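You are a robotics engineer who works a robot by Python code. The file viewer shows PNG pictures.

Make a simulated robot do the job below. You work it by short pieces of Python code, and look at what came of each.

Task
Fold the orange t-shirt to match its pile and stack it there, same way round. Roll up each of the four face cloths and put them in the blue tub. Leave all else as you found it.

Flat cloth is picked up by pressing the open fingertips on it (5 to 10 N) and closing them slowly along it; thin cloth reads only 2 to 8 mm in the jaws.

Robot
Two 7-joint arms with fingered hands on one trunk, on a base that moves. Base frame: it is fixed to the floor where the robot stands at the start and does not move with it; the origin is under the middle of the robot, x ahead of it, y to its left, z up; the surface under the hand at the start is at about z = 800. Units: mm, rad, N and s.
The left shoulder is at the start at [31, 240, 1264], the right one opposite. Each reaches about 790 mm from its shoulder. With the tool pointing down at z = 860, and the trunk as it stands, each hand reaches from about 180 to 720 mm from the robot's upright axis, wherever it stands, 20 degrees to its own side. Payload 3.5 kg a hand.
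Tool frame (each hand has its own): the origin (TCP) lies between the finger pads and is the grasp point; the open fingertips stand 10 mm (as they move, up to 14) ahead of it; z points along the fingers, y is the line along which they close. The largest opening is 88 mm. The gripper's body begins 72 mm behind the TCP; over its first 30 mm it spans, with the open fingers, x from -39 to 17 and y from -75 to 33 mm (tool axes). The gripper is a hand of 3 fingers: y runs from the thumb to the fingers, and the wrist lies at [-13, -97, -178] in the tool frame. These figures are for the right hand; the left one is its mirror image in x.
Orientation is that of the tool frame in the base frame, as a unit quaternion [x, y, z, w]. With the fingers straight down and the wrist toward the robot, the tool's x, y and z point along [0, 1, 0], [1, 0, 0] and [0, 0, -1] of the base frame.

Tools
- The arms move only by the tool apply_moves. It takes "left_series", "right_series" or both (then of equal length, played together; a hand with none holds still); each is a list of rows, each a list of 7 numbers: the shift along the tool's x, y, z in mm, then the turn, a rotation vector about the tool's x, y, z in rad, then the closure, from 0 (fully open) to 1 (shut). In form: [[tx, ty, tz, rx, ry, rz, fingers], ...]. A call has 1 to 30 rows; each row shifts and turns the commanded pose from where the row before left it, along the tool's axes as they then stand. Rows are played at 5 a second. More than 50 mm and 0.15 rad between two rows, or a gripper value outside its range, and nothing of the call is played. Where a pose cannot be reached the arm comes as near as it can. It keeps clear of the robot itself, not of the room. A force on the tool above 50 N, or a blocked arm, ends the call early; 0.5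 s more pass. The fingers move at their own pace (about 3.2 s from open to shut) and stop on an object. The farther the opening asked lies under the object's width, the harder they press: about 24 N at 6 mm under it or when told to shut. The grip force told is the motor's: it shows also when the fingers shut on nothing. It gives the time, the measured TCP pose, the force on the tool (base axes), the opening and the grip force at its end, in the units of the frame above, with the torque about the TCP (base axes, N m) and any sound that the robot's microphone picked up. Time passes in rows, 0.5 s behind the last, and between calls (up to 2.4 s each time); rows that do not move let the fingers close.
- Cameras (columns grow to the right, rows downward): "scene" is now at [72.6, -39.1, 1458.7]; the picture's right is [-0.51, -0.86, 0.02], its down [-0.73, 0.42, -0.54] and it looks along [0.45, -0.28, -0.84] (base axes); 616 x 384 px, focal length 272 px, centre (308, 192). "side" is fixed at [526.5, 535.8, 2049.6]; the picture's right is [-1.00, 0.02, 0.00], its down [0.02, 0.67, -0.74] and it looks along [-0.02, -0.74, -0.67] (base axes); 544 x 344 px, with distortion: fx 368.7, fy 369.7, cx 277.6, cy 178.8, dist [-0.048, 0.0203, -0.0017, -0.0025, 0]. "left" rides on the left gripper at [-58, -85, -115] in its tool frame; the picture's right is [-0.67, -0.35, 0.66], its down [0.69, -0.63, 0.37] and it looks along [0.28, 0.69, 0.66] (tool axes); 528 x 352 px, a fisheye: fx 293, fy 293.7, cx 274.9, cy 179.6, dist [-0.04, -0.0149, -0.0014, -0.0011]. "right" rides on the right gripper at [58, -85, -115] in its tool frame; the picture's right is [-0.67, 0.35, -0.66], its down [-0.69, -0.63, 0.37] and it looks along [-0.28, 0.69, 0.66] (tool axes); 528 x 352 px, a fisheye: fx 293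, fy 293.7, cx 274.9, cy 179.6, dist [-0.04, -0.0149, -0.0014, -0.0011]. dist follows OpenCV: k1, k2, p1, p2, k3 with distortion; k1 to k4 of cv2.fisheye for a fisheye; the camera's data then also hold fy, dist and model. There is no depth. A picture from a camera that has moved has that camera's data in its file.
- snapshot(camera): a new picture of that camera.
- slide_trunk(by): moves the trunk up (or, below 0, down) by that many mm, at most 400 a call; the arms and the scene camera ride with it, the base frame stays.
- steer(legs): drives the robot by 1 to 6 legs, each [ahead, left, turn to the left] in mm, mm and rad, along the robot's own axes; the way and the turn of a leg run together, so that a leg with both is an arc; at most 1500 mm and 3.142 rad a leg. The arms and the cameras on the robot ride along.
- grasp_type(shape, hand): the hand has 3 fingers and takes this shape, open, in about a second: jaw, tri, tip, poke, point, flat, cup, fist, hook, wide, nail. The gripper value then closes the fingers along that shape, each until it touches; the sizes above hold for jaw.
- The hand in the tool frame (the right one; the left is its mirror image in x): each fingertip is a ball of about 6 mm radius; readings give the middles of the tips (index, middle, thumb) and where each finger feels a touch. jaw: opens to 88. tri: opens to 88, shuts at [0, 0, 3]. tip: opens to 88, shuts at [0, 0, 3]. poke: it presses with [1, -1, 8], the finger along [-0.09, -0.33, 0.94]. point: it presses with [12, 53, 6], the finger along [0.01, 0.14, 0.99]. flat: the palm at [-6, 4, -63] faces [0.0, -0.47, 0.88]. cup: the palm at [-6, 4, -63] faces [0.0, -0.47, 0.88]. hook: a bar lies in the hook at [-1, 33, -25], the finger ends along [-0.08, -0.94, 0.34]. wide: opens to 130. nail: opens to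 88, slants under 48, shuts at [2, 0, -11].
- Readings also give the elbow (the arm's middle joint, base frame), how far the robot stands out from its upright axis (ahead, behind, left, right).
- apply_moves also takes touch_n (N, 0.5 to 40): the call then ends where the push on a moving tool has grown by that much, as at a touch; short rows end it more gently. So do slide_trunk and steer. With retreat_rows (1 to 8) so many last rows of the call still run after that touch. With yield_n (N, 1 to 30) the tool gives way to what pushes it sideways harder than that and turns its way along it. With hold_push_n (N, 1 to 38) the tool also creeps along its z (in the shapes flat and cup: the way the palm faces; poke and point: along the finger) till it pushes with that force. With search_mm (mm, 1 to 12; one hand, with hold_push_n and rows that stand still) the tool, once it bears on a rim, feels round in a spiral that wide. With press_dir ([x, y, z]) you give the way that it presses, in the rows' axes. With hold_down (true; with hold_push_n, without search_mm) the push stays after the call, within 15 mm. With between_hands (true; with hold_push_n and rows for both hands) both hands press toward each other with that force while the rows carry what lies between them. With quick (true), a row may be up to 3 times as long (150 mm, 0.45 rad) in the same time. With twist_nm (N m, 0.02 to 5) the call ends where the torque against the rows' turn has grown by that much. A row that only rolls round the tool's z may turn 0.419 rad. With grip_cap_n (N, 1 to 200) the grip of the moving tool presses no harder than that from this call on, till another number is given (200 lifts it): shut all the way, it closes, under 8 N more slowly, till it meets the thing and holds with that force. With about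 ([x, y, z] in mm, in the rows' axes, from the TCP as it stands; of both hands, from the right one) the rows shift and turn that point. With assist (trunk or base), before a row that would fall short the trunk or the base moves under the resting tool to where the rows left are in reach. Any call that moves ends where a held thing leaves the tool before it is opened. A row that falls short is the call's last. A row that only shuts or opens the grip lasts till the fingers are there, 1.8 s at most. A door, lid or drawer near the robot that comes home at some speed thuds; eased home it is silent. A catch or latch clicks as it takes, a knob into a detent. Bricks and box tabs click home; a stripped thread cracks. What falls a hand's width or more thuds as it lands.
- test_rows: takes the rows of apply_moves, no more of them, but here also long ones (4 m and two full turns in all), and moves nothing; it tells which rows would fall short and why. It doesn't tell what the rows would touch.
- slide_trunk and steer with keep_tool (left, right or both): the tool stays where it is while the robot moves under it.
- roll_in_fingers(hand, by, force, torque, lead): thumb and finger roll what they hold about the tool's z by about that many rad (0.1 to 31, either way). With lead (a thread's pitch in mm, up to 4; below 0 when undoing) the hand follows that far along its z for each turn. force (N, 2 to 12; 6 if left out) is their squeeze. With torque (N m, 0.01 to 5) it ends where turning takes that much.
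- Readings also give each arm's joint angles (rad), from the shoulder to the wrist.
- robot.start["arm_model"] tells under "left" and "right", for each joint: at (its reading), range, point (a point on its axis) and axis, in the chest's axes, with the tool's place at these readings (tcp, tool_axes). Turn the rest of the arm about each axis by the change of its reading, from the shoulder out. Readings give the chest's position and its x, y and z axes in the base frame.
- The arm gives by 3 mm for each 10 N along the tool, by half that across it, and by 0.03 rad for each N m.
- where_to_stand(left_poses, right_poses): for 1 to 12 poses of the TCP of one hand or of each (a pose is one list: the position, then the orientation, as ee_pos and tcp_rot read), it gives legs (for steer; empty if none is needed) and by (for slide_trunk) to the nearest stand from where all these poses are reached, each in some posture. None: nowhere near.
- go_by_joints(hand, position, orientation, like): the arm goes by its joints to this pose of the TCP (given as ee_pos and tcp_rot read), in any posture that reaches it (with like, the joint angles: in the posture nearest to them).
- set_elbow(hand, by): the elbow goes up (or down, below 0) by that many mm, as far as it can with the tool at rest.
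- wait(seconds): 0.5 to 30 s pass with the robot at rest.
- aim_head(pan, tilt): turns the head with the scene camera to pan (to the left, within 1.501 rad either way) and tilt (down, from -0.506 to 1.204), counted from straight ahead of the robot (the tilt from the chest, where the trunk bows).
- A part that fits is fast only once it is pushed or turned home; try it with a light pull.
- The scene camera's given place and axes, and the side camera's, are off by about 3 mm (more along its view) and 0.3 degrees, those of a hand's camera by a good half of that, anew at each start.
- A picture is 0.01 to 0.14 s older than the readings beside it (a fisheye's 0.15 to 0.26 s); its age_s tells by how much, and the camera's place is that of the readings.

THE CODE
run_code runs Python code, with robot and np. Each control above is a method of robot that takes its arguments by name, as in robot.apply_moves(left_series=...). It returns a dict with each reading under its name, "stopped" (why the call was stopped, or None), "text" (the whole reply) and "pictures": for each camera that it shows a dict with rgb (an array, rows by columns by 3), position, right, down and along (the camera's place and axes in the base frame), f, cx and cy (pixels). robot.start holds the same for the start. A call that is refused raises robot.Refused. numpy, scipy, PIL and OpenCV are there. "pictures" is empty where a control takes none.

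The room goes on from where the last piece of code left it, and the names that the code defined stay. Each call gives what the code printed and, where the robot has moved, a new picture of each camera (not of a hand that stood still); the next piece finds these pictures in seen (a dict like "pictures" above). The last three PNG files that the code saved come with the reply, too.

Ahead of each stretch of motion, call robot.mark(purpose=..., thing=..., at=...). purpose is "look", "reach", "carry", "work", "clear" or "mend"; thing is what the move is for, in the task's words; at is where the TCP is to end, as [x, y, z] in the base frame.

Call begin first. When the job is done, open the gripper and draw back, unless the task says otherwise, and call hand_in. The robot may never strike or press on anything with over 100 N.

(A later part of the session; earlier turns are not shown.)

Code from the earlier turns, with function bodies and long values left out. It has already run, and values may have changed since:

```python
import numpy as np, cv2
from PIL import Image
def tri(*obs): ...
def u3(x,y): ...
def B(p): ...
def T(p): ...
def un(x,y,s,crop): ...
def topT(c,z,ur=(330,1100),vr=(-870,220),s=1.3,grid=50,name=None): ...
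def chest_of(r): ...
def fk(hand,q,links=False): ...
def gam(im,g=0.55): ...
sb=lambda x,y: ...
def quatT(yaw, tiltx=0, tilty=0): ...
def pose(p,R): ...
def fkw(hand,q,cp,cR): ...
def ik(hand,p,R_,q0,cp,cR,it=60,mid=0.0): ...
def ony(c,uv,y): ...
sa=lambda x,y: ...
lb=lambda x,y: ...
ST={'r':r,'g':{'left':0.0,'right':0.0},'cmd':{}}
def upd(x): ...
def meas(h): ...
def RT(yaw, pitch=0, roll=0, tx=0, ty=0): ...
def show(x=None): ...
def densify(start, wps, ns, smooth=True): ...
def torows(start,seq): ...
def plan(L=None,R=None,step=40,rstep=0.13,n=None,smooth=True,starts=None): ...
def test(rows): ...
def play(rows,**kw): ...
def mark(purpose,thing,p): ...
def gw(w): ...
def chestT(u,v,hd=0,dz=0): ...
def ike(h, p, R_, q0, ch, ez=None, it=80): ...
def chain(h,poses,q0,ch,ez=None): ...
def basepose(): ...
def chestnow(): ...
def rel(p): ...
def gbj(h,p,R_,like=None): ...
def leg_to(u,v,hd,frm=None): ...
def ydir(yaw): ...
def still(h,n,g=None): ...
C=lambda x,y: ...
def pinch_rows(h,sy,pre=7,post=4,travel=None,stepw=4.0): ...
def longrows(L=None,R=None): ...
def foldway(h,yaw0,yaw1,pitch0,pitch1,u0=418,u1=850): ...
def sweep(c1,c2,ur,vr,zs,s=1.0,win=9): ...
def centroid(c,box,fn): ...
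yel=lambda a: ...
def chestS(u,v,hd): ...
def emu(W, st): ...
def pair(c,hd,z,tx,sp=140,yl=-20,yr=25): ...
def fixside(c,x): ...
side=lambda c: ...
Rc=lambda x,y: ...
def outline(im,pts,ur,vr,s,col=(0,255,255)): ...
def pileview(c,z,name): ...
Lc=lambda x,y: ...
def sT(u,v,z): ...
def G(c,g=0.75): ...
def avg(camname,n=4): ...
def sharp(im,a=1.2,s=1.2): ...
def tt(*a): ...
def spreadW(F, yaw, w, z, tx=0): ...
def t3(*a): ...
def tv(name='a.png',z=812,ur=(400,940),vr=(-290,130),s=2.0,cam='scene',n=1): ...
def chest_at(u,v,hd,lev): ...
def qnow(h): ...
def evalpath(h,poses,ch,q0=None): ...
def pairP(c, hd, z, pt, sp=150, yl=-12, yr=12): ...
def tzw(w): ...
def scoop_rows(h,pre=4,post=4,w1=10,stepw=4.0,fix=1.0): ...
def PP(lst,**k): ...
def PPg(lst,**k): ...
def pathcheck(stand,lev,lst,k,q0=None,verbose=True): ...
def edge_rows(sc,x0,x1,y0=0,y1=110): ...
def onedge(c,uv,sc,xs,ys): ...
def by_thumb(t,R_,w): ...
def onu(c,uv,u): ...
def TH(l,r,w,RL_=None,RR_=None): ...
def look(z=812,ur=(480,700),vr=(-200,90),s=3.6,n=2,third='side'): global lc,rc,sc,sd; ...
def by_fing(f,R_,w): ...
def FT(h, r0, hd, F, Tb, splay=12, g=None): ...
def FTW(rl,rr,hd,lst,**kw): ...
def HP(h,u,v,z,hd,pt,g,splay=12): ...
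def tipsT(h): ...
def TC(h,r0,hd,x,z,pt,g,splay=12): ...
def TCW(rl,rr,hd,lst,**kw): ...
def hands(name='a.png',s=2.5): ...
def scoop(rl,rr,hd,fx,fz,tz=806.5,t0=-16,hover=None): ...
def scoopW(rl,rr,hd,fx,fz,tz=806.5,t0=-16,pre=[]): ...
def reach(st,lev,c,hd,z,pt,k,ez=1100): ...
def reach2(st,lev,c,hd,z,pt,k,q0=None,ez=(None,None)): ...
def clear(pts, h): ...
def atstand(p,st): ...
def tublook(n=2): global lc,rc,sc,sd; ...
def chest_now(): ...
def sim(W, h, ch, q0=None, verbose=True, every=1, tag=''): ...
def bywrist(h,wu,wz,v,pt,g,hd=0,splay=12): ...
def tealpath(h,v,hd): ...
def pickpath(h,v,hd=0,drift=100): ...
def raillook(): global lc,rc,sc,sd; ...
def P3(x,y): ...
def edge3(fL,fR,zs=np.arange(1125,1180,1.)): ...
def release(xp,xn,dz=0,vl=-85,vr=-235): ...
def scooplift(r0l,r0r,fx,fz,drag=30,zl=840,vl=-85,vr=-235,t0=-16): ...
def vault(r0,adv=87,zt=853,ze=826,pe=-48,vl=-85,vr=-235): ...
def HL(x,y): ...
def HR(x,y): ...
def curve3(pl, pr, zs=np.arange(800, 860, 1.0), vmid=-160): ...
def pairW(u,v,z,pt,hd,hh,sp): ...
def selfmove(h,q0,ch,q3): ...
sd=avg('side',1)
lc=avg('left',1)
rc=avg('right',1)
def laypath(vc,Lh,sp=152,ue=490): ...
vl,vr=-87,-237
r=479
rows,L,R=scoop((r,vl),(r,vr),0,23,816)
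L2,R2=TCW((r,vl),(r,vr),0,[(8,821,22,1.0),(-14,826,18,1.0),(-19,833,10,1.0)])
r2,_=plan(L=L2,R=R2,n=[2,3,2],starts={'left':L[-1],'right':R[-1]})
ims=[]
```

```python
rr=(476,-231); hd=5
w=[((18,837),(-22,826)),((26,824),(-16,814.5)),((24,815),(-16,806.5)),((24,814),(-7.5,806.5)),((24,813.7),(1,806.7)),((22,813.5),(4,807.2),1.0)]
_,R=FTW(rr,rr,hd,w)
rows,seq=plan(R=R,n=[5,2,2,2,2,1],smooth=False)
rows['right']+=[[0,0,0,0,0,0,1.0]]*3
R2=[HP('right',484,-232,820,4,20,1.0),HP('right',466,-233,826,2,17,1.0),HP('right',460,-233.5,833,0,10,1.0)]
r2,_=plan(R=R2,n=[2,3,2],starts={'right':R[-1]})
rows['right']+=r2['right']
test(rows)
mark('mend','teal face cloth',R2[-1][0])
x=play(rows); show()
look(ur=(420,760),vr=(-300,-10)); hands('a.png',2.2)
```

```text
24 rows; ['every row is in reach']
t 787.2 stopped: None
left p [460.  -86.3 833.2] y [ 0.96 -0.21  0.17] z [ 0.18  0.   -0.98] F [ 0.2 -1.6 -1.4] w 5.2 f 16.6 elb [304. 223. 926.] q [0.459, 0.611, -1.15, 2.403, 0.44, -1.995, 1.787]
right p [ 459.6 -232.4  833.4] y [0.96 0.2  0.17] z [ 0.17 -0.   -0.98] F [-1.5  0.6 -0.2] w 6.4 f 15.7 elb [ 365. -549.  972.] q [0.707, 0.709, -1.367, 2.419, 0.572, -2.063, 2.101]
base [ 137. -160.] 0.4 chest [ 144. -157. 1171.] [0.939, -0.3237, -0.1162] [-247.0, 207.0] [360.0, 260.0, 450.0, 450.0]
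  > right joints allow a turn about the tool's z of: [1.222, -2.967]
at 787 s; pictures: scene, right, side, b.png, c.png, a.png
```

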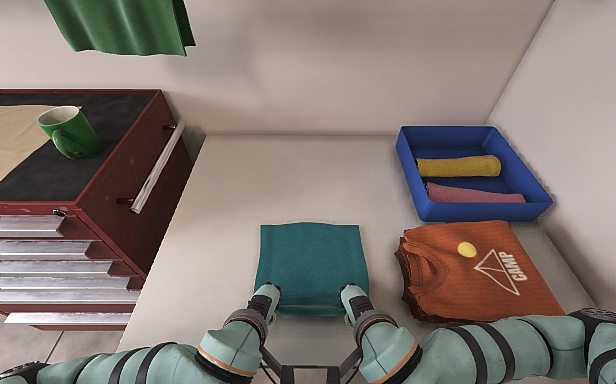

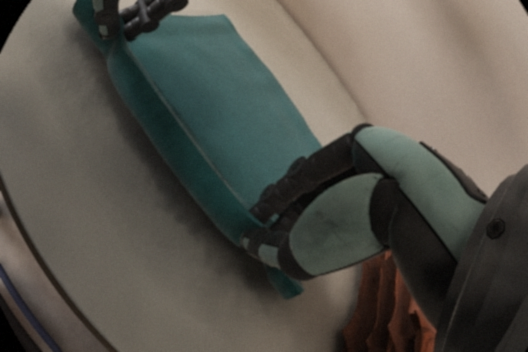

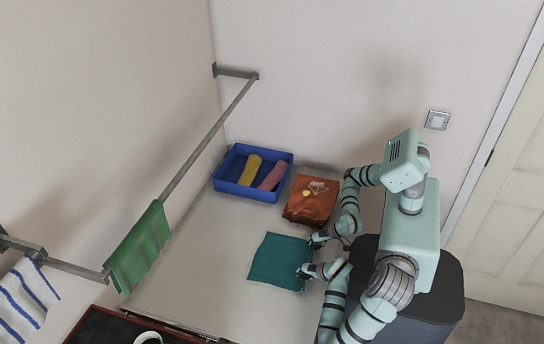

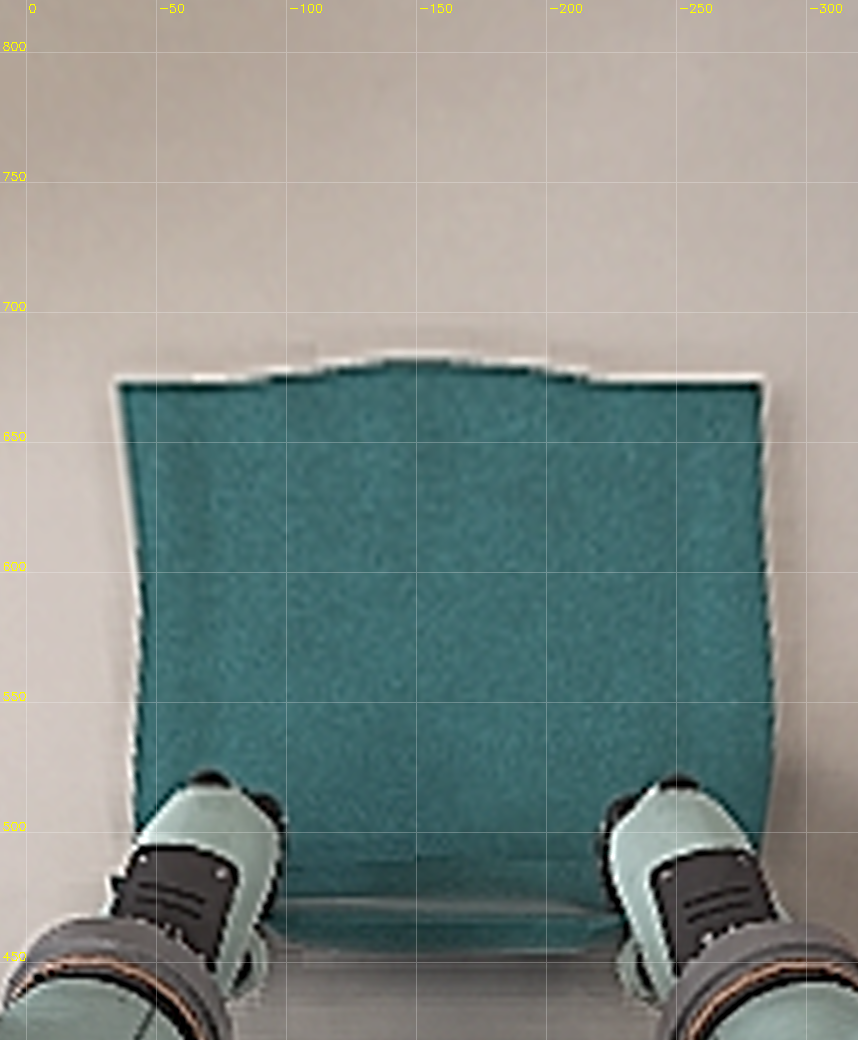

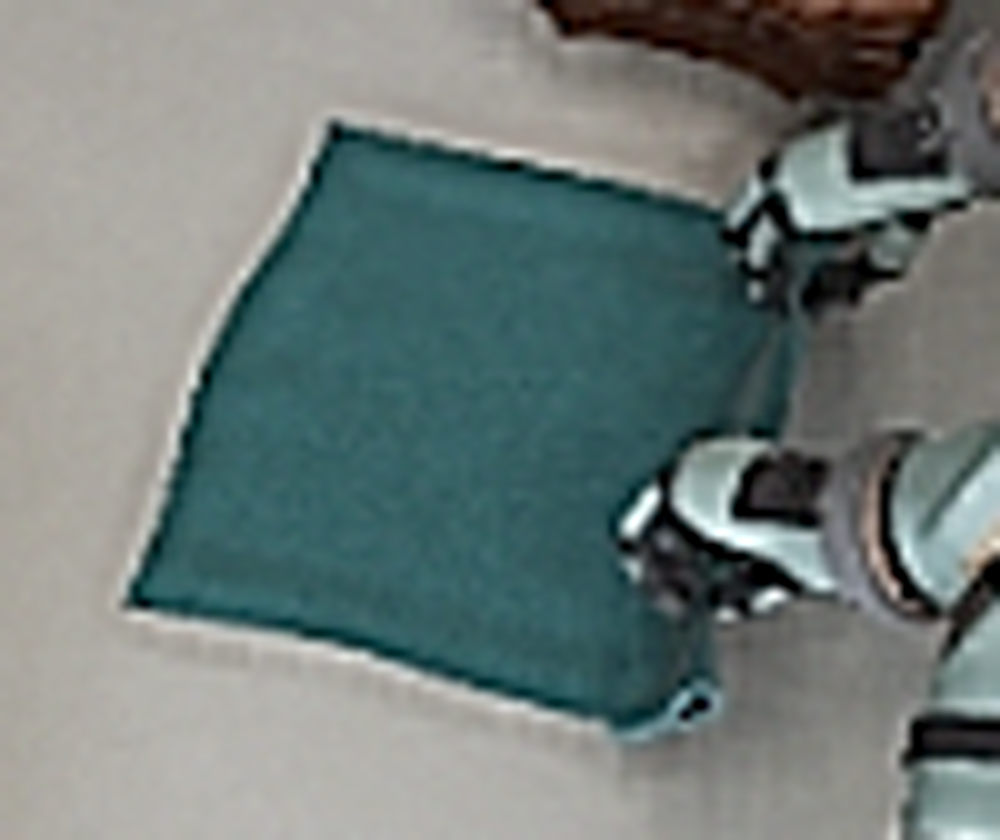

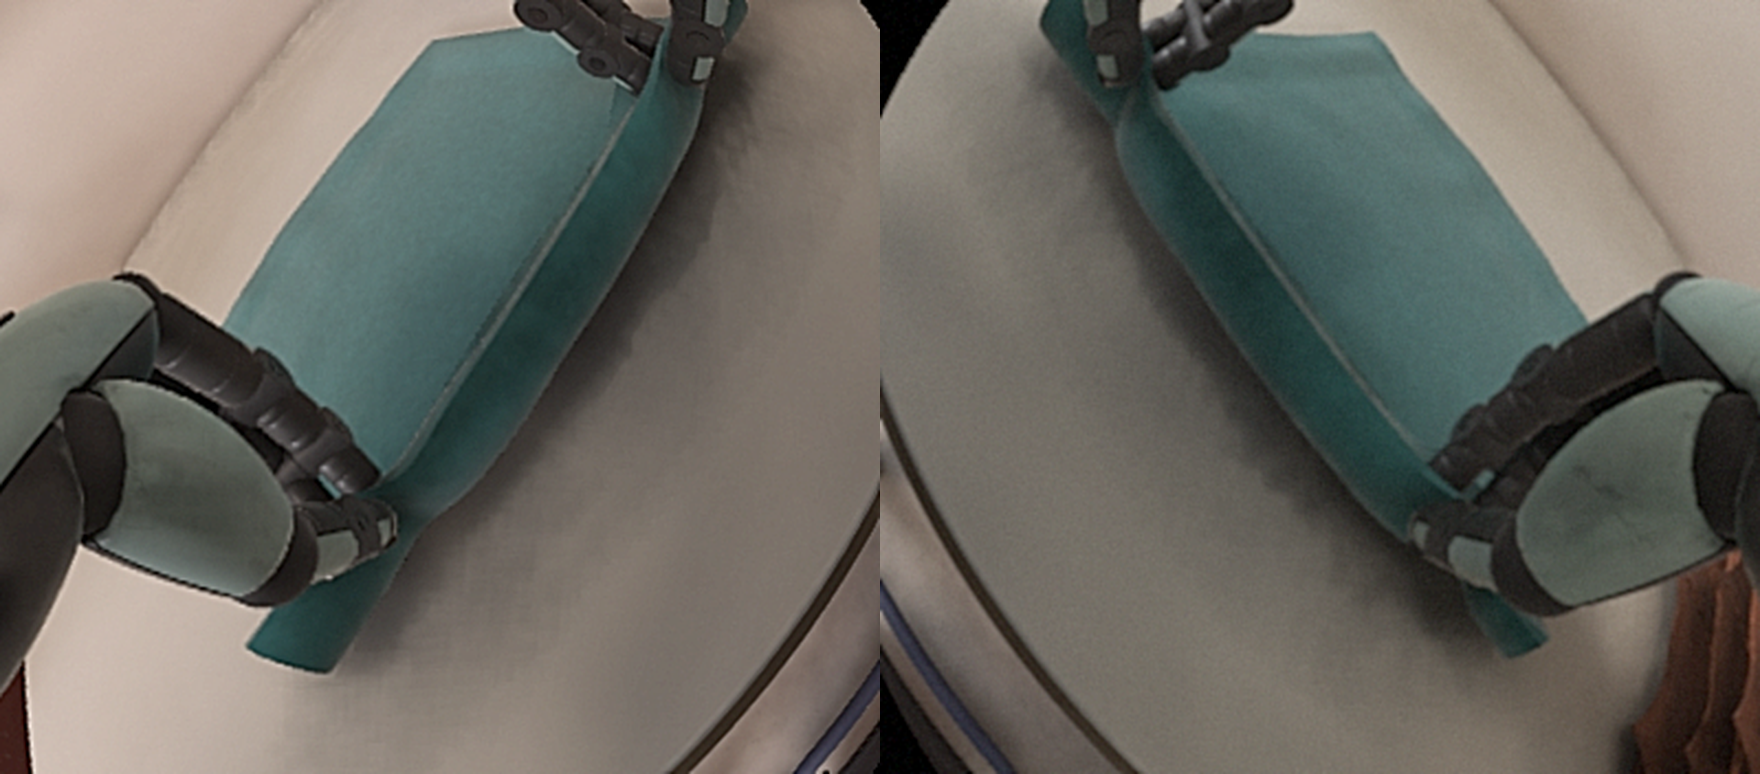

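```python
vl,vr=-86.5,-233
x0=488
L,R=TCW((0,vl),(0,vr),0,[(x0-21,839,2,1.0),(x0,844,-10,1.0),(x0+23,838,-31,1.0),(x0+39,825,-48,1.0)])
rows,seq=plan(L=L,R=R,n=[2,3,3,3])
test(rows)
mark('work','teal face cloth',L[-1][0])
x=play(rows); show()
look(ur=(420,760),vr=(-300,-10)); hands('a.png',2.2)
```

```text
11 rows; ['every row is in reach']
t 790.0 stopped: None
left p [526.5 -87.4 825.5] y [ 0.65 -0.21 -0.73] z [-0.74 -0.   -0.67] F [-1.4 -2.4 -1.1] w 4.6 f 15.8 elb [410. 162. 973.] q [0.822, 0.452, -0.74, 1.613, 1.868, -2.25, 1.644]
right p [ 527.  -232.7  825.2] y [ 0.65  0.21 -0.73] z [-0.75  0.   -0.67] F [-1.7  0.1 -2.2] w 5.8 f 15.9 elb [ 444. -510. 1037.] q [1.033, 0.644, -1.077, 1.628, 1.916, -1.827, 1.511]
base [ 137. -160.] 0.4 chest [ 145. -157. 1171.] [0.9388, -0.3236, -0.1178] [-247.0, 207.0] [520.0, 260.0, 390.0, 420.0]
  > left joints allow a turn about the tool's z of: [1.745, -1.571]
  > right joints allow a turn about the tool's z of: [1.571, -1.745]
at 790 s; pictures: scene, right, left, side, b.png, c.png, a.png
```

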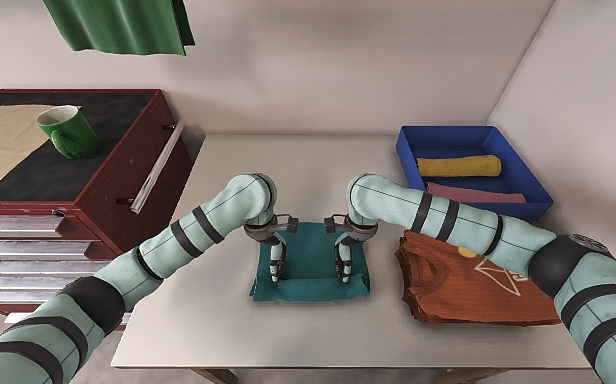

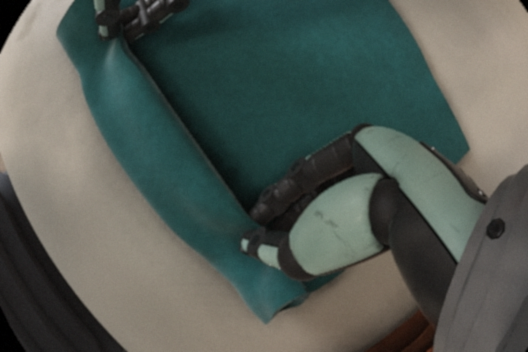

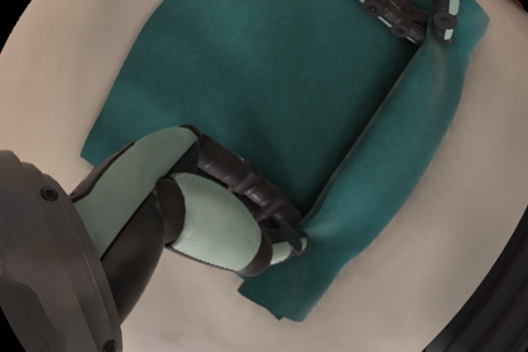

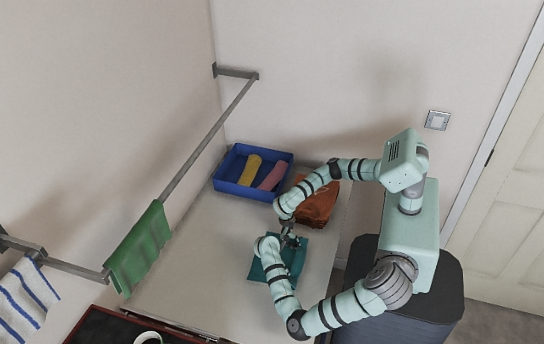

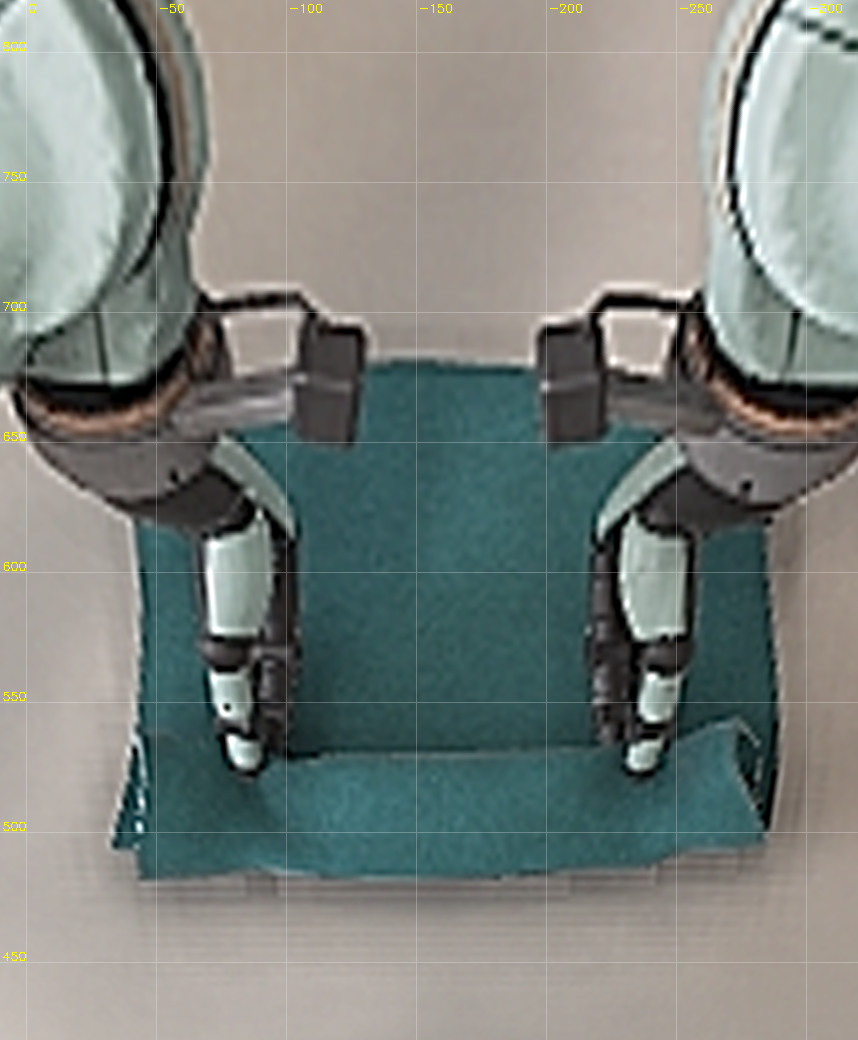

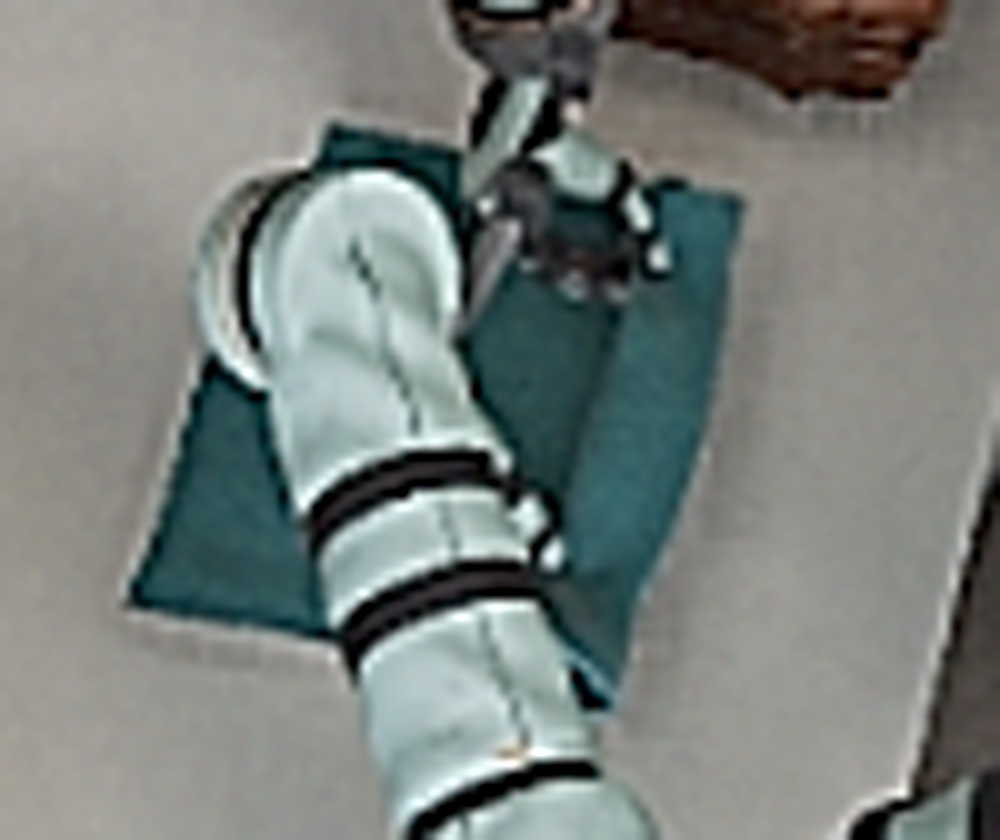

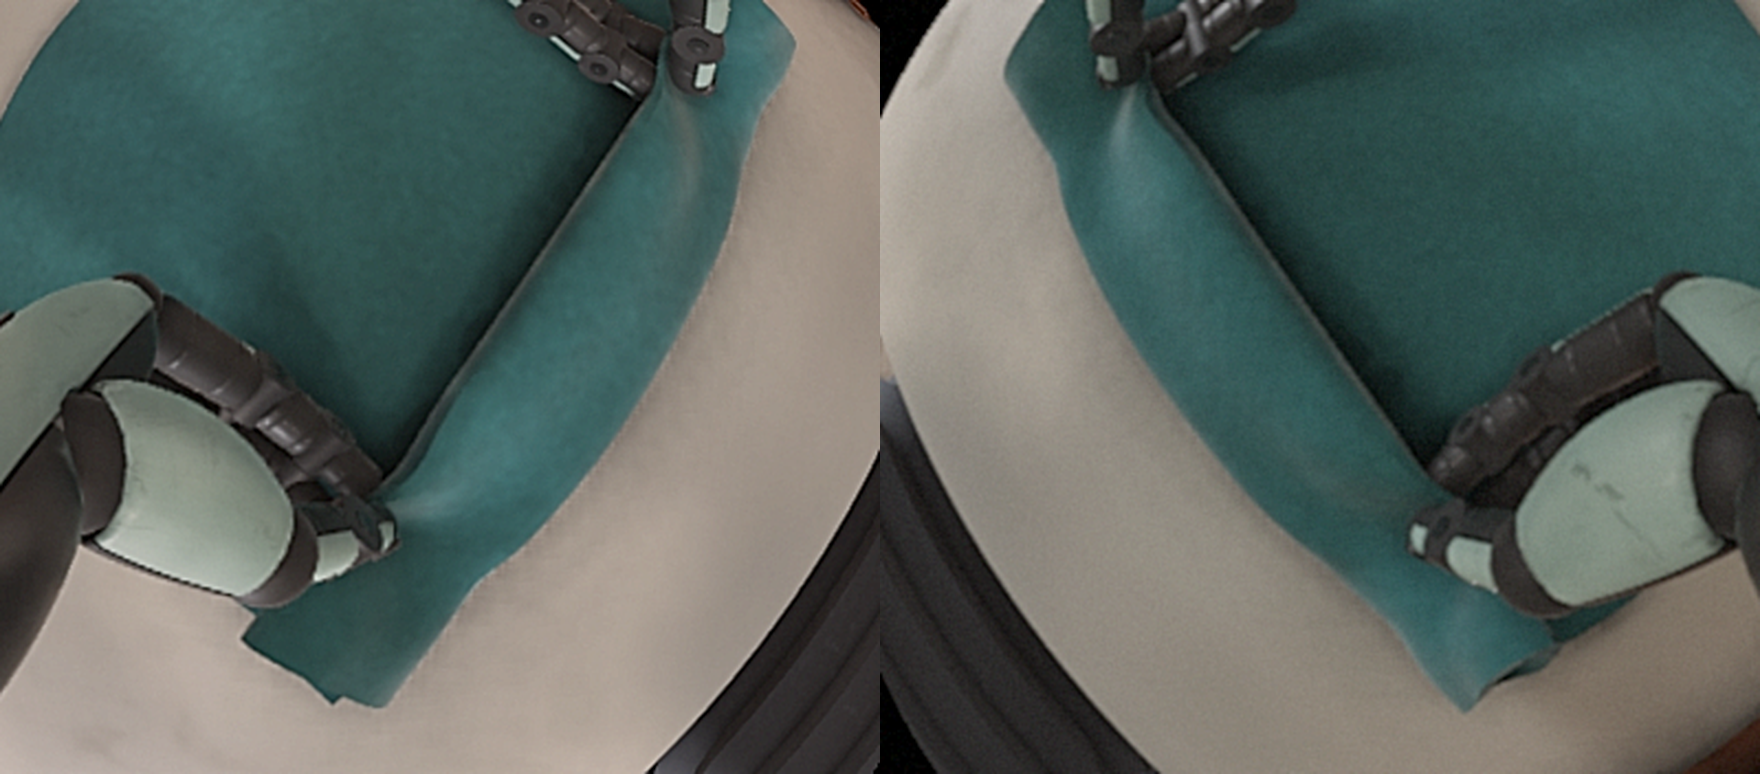

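```python
rows=release(527,484,vl=vl,vr=vr); test(rows)
mark('clear','teal face cloth',(491,vl,850))
x=play(rows); show()
look(ur=(420,760),vr=(-300,-10)); hands('a.png',2.2)
```

```text
12 rows; ['every row is in reach']
t 792.8 stopped: None
left p [490.4 -85.9 848.8] y [ 0.94 -0.21  0.29] z [ 0.29  0.   -0.96] F [1.3 0.3 0. ] w 40.0 f 0.0 elb [295. 220. 920.] q [0.424, 0.588, -1.075, 2.377, 0.286, -1.883, 1.651]
right p [ 490.5 -233.8  849.4] y [0.93 0.21 0.29] z [ 0.29 -0.   -0.96] F [-1.6  0.4  1.7] w 38.3 f 0.0 elb [ 364. -552.  974.] q [0.702, 0.721, -1.325, 2.396, 0.438, -1.993, 2.016]
base [ 137. -160.] 0.4 chest [ 143. -157. 1171.] [0.939, -0.3237, -0.116] [-247.0, 207.0] [400.0, 260.0, 440.0, 460.0]
  > left joints allow a turn about the tool's z of: [1.745, -1.047]
  > right joints allow a turn about the tool's z of: [1.222, -2.967]
at 793 s; pictures: scene, right, left, side, b.png, c.png, a.png
```

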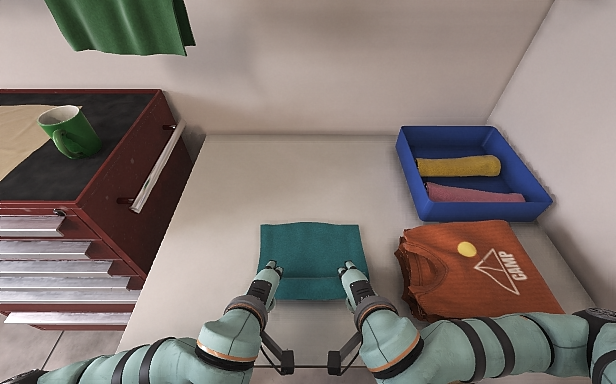

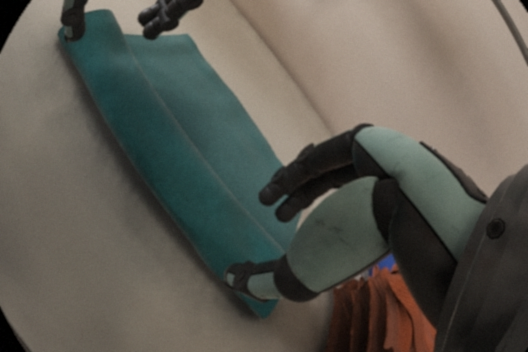

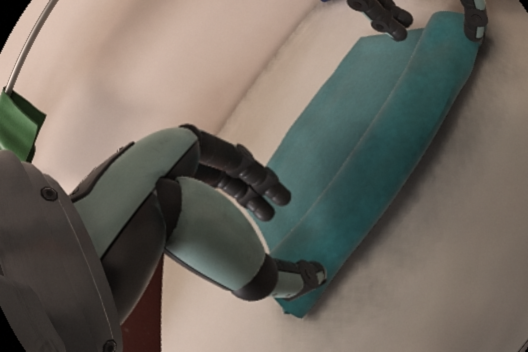

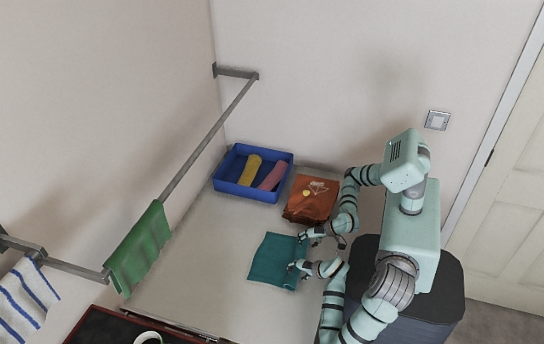

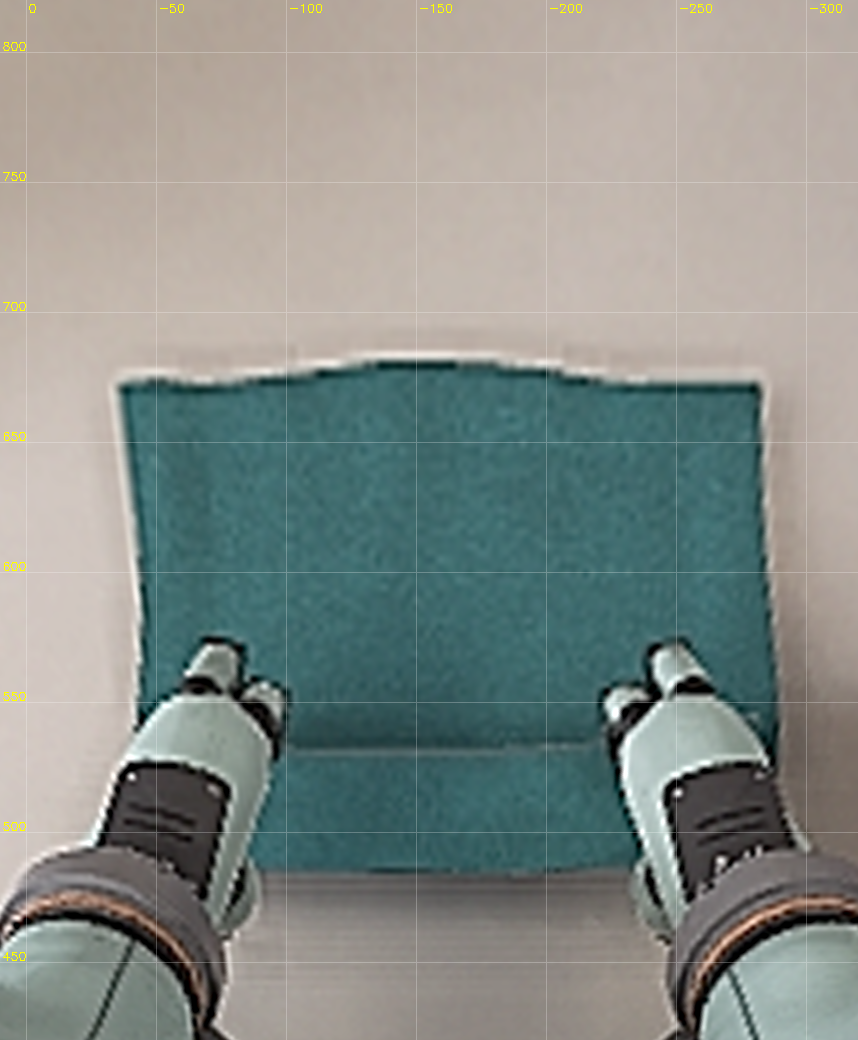

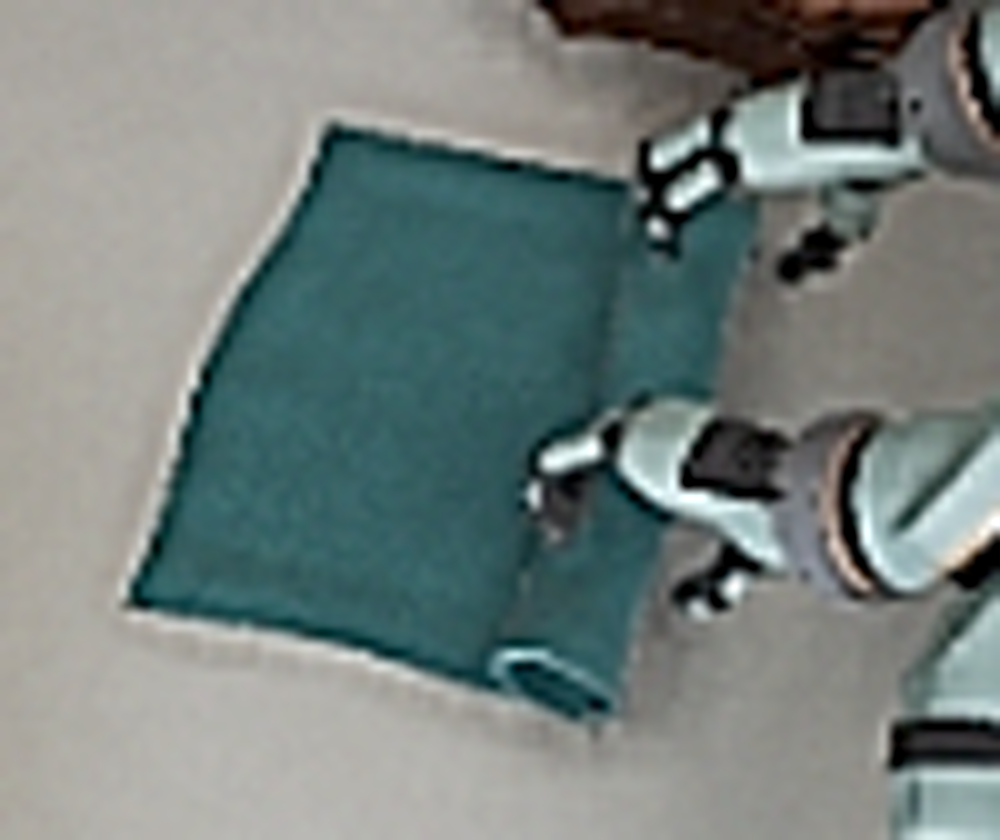

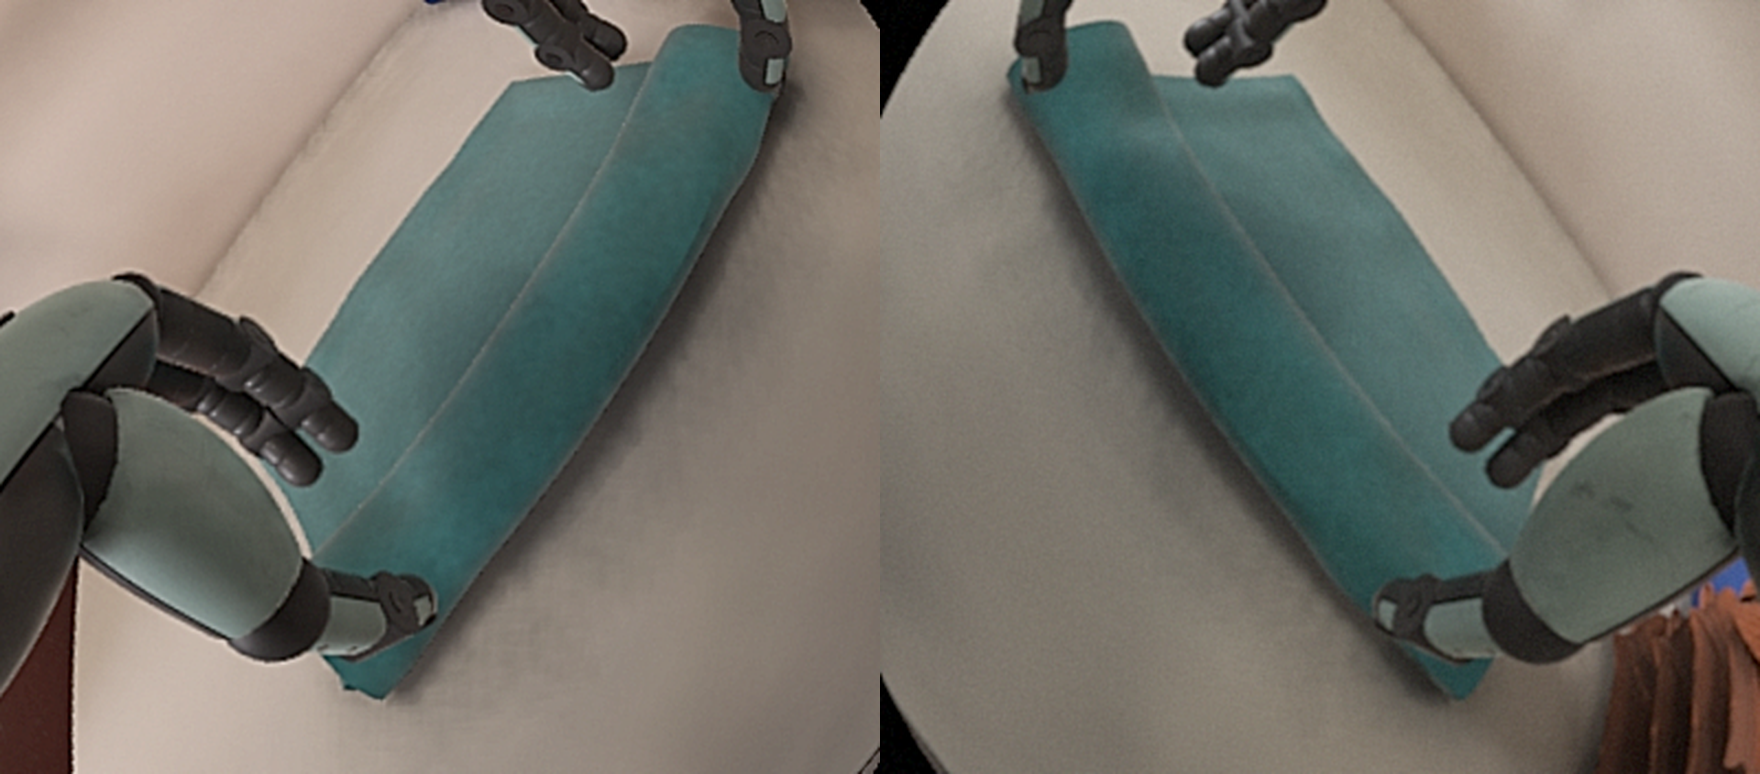

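```python
vl,vr=-86,-235
r=486
rows=scooplift(r,r+1,24,817,vl=vl,vr=vr); test(rows)
mark('work','teal face cloth',(r-13,vl,840))
x=play(rows); show()
look(ur=(420,760),vr=(-300,-10)); hands('a.png',2.2)
```

```text
19 rows; ['every row is in reach']
t 797.1 stopped: None
left p [473.2 -86.1 840. ] y [ 0.95 -0.21  0.24] z [ 0.24 -0.   -0.97] F [-0.  -1.8 -2.6] w 7.0 f 15.9 elb [281. 218. 914.] q [0.374, 0.576, -1.073, 2.395, 0.3, -1.897, 1.642]
right p [ 473.3 -234.9  839.7] y [0.95 0.21 0.24] z [ 0.24 -0.   -0.97] F [-1.   1.3 -0.1] w 0.0 f 15.5 elb [ 351. -553.  965.] q [0.651, 0.712, -1.316, 2.412, 0.454, -2.005, 2.0]
base [ 137. -160.] 0.4 chest [ 144. -157. 1171.] [0.939, -0.3236, -0.1163] [-247.0, 207.0] [380.0, 260.0, 440.0, 460.0]
  > left joints allow a turn about the tool's z of: [6.283, -1.047]
  > right joints allow a turn about the tool's z of: [1.222, -2.967]
at 797 s; pictures: scene, right, left, side, b.png, c.png, a.png
```

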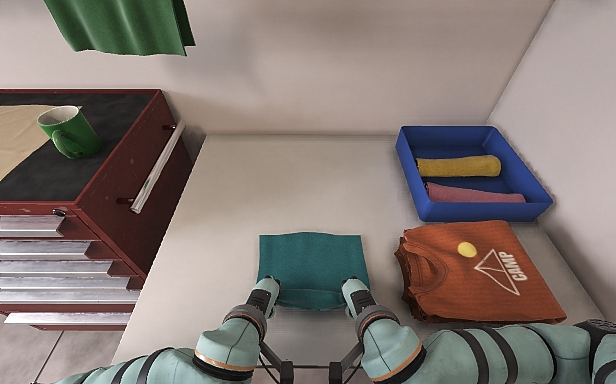

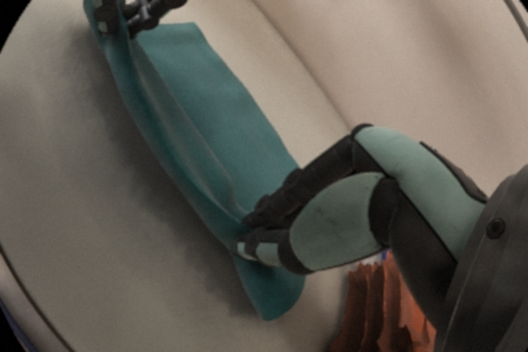

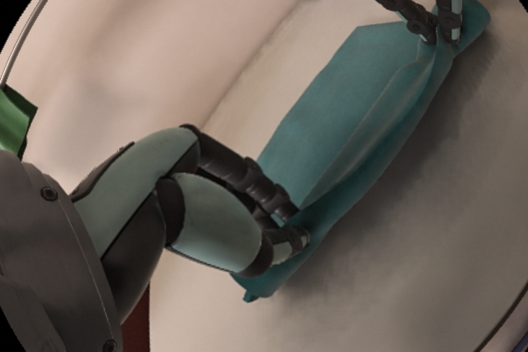

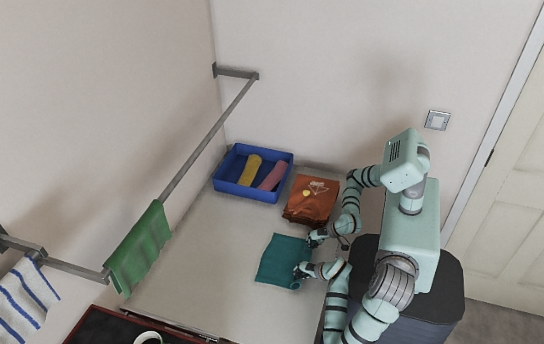

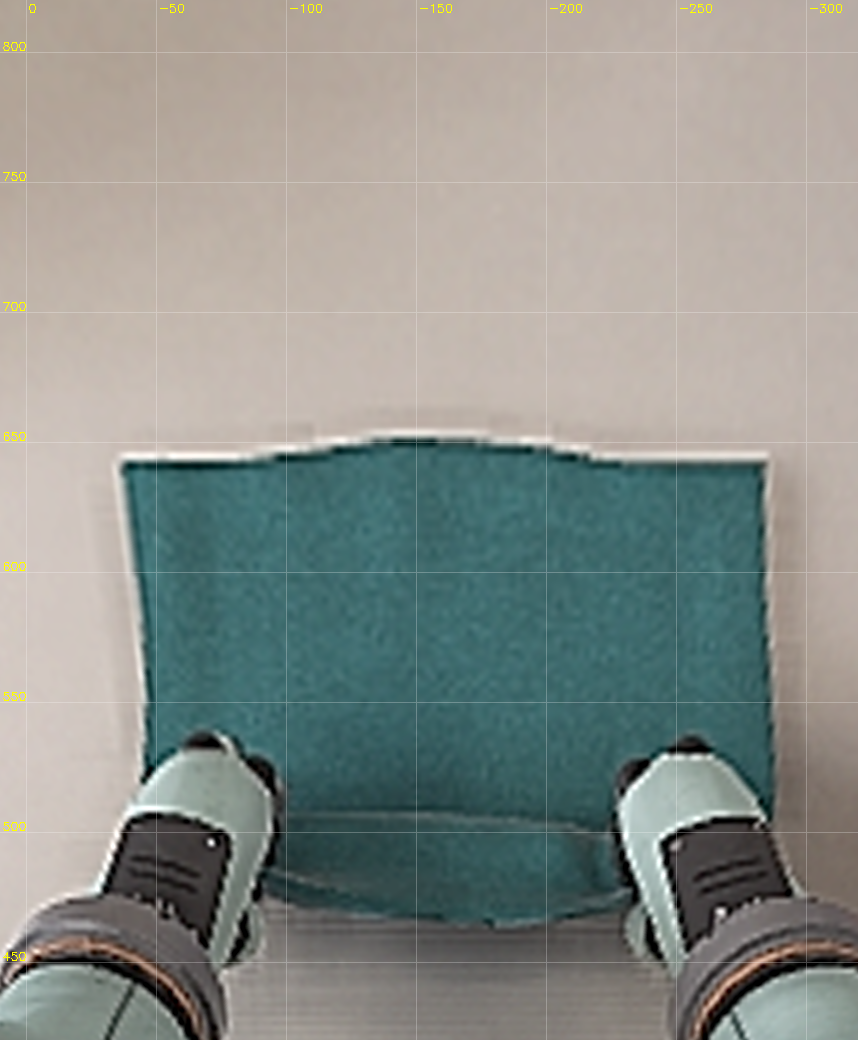

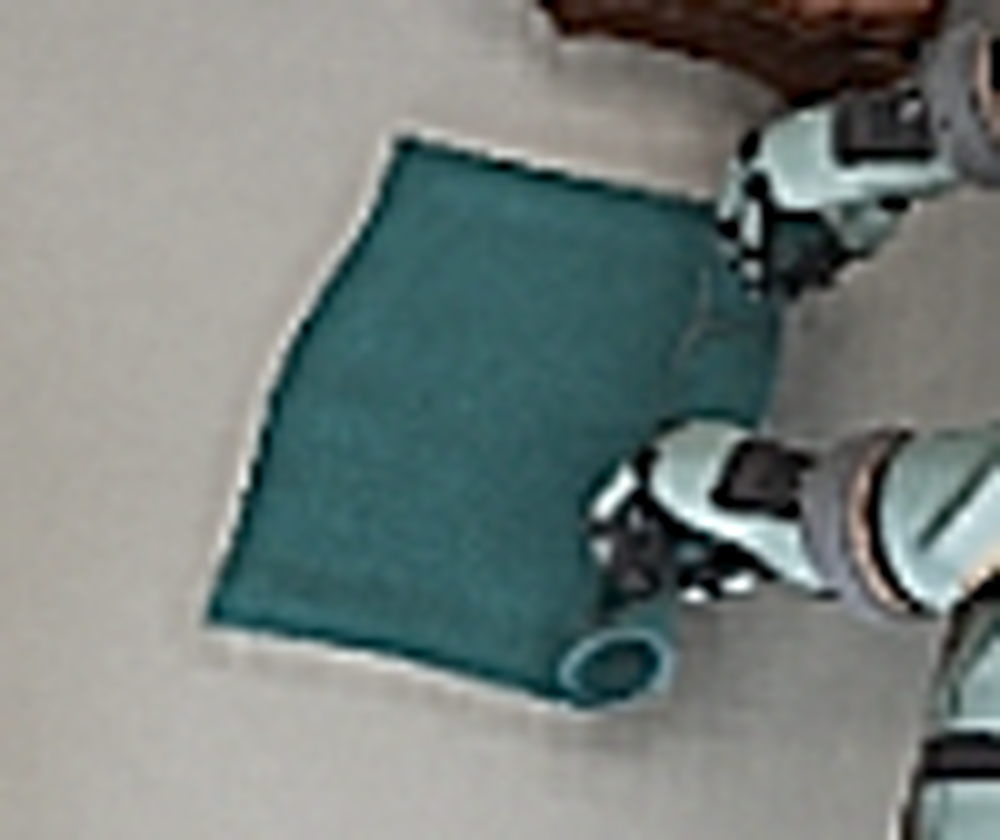

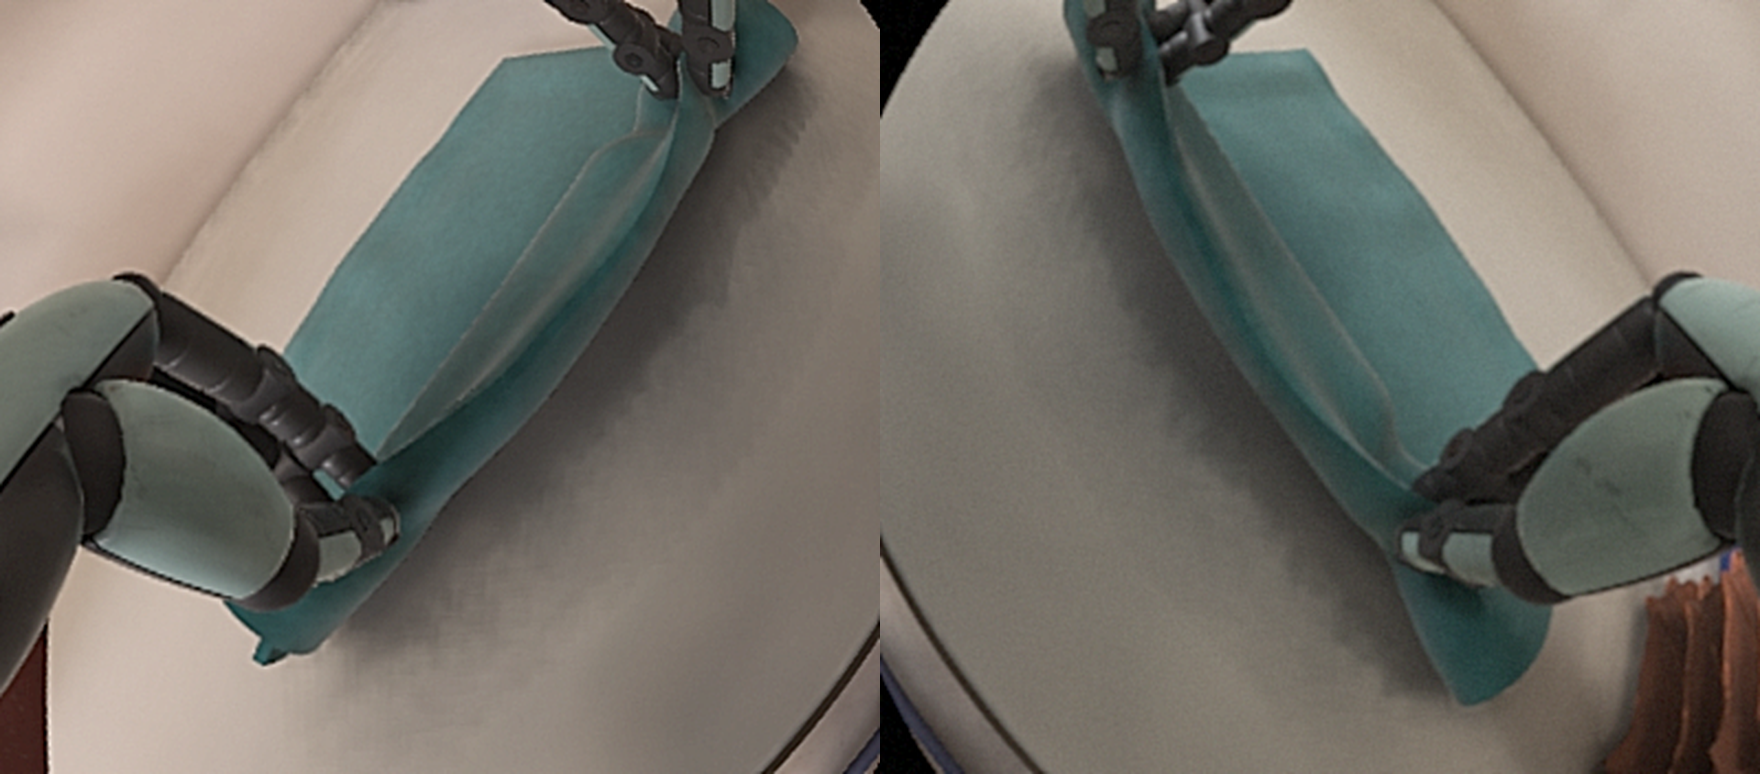

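```python
rows=vault(r-30,vl=vl,vr=vr); test(rows)
mark('work','teal face cloth',(r-30+87,vl,826))
x=play(rows); show()
look(ur=(420,760),vr=(-300,-10)); hands('a.png',2.2)
print([l for l in ST['r']['text'].split('\n') if 'fingertips' in l or 'touch' in l])
```

```text
12 rows; ['every row is in reach']
t 800.1 stopped: None
left p [543.3 -86.4 825.7] y [ 0.66 -0.2  -0.73] z [-0.74  0.   -0.67] F [-0.2 -3.2 -0.1] w 4.1 f 16.2 elb [403. 135. 958.] q [0.785, 0.339, -0.595, 1.529, 1.845, -2.429, 1.655]
right p [ 542.7 -235.6  826.6] y [ 0.65  0.21 -0.73] z [-0.75  0.   -0.67] F [-1.8  0.2 -1.4] w 0.0 f 16.0 elb [ 442. -501. 1030.] q [1.012, 0.606, -1.007, 1.557, 1.916, -1.906, 1.494]
base [ 137. -160.] 0.4 chest [ 145. -158. 1171.] [0.9389, -0.3236, -0.1171] [-247.0, 207.0] [530.0, 260.0, 370.0, 420.0]
  > left joints allow a turn about the tool's z of: [1.745, -1.571]
  > right joints allow a turn about the tool's z of: [1.571, -1.745]
['left_fingertips: [[-7.1, 8.5, 2.9], [8.9, 6.2, 2.3], [-3.0, -6.3, 1.9]]', 'right_fingertips: [[5.2, 3.0, 4.9], [-6.1, 0.8, 4.1], [2.6, -9.6, 4.2]]']
at 800 s; pictures: scene, right, left, side, b.png, c.png, a.png
```

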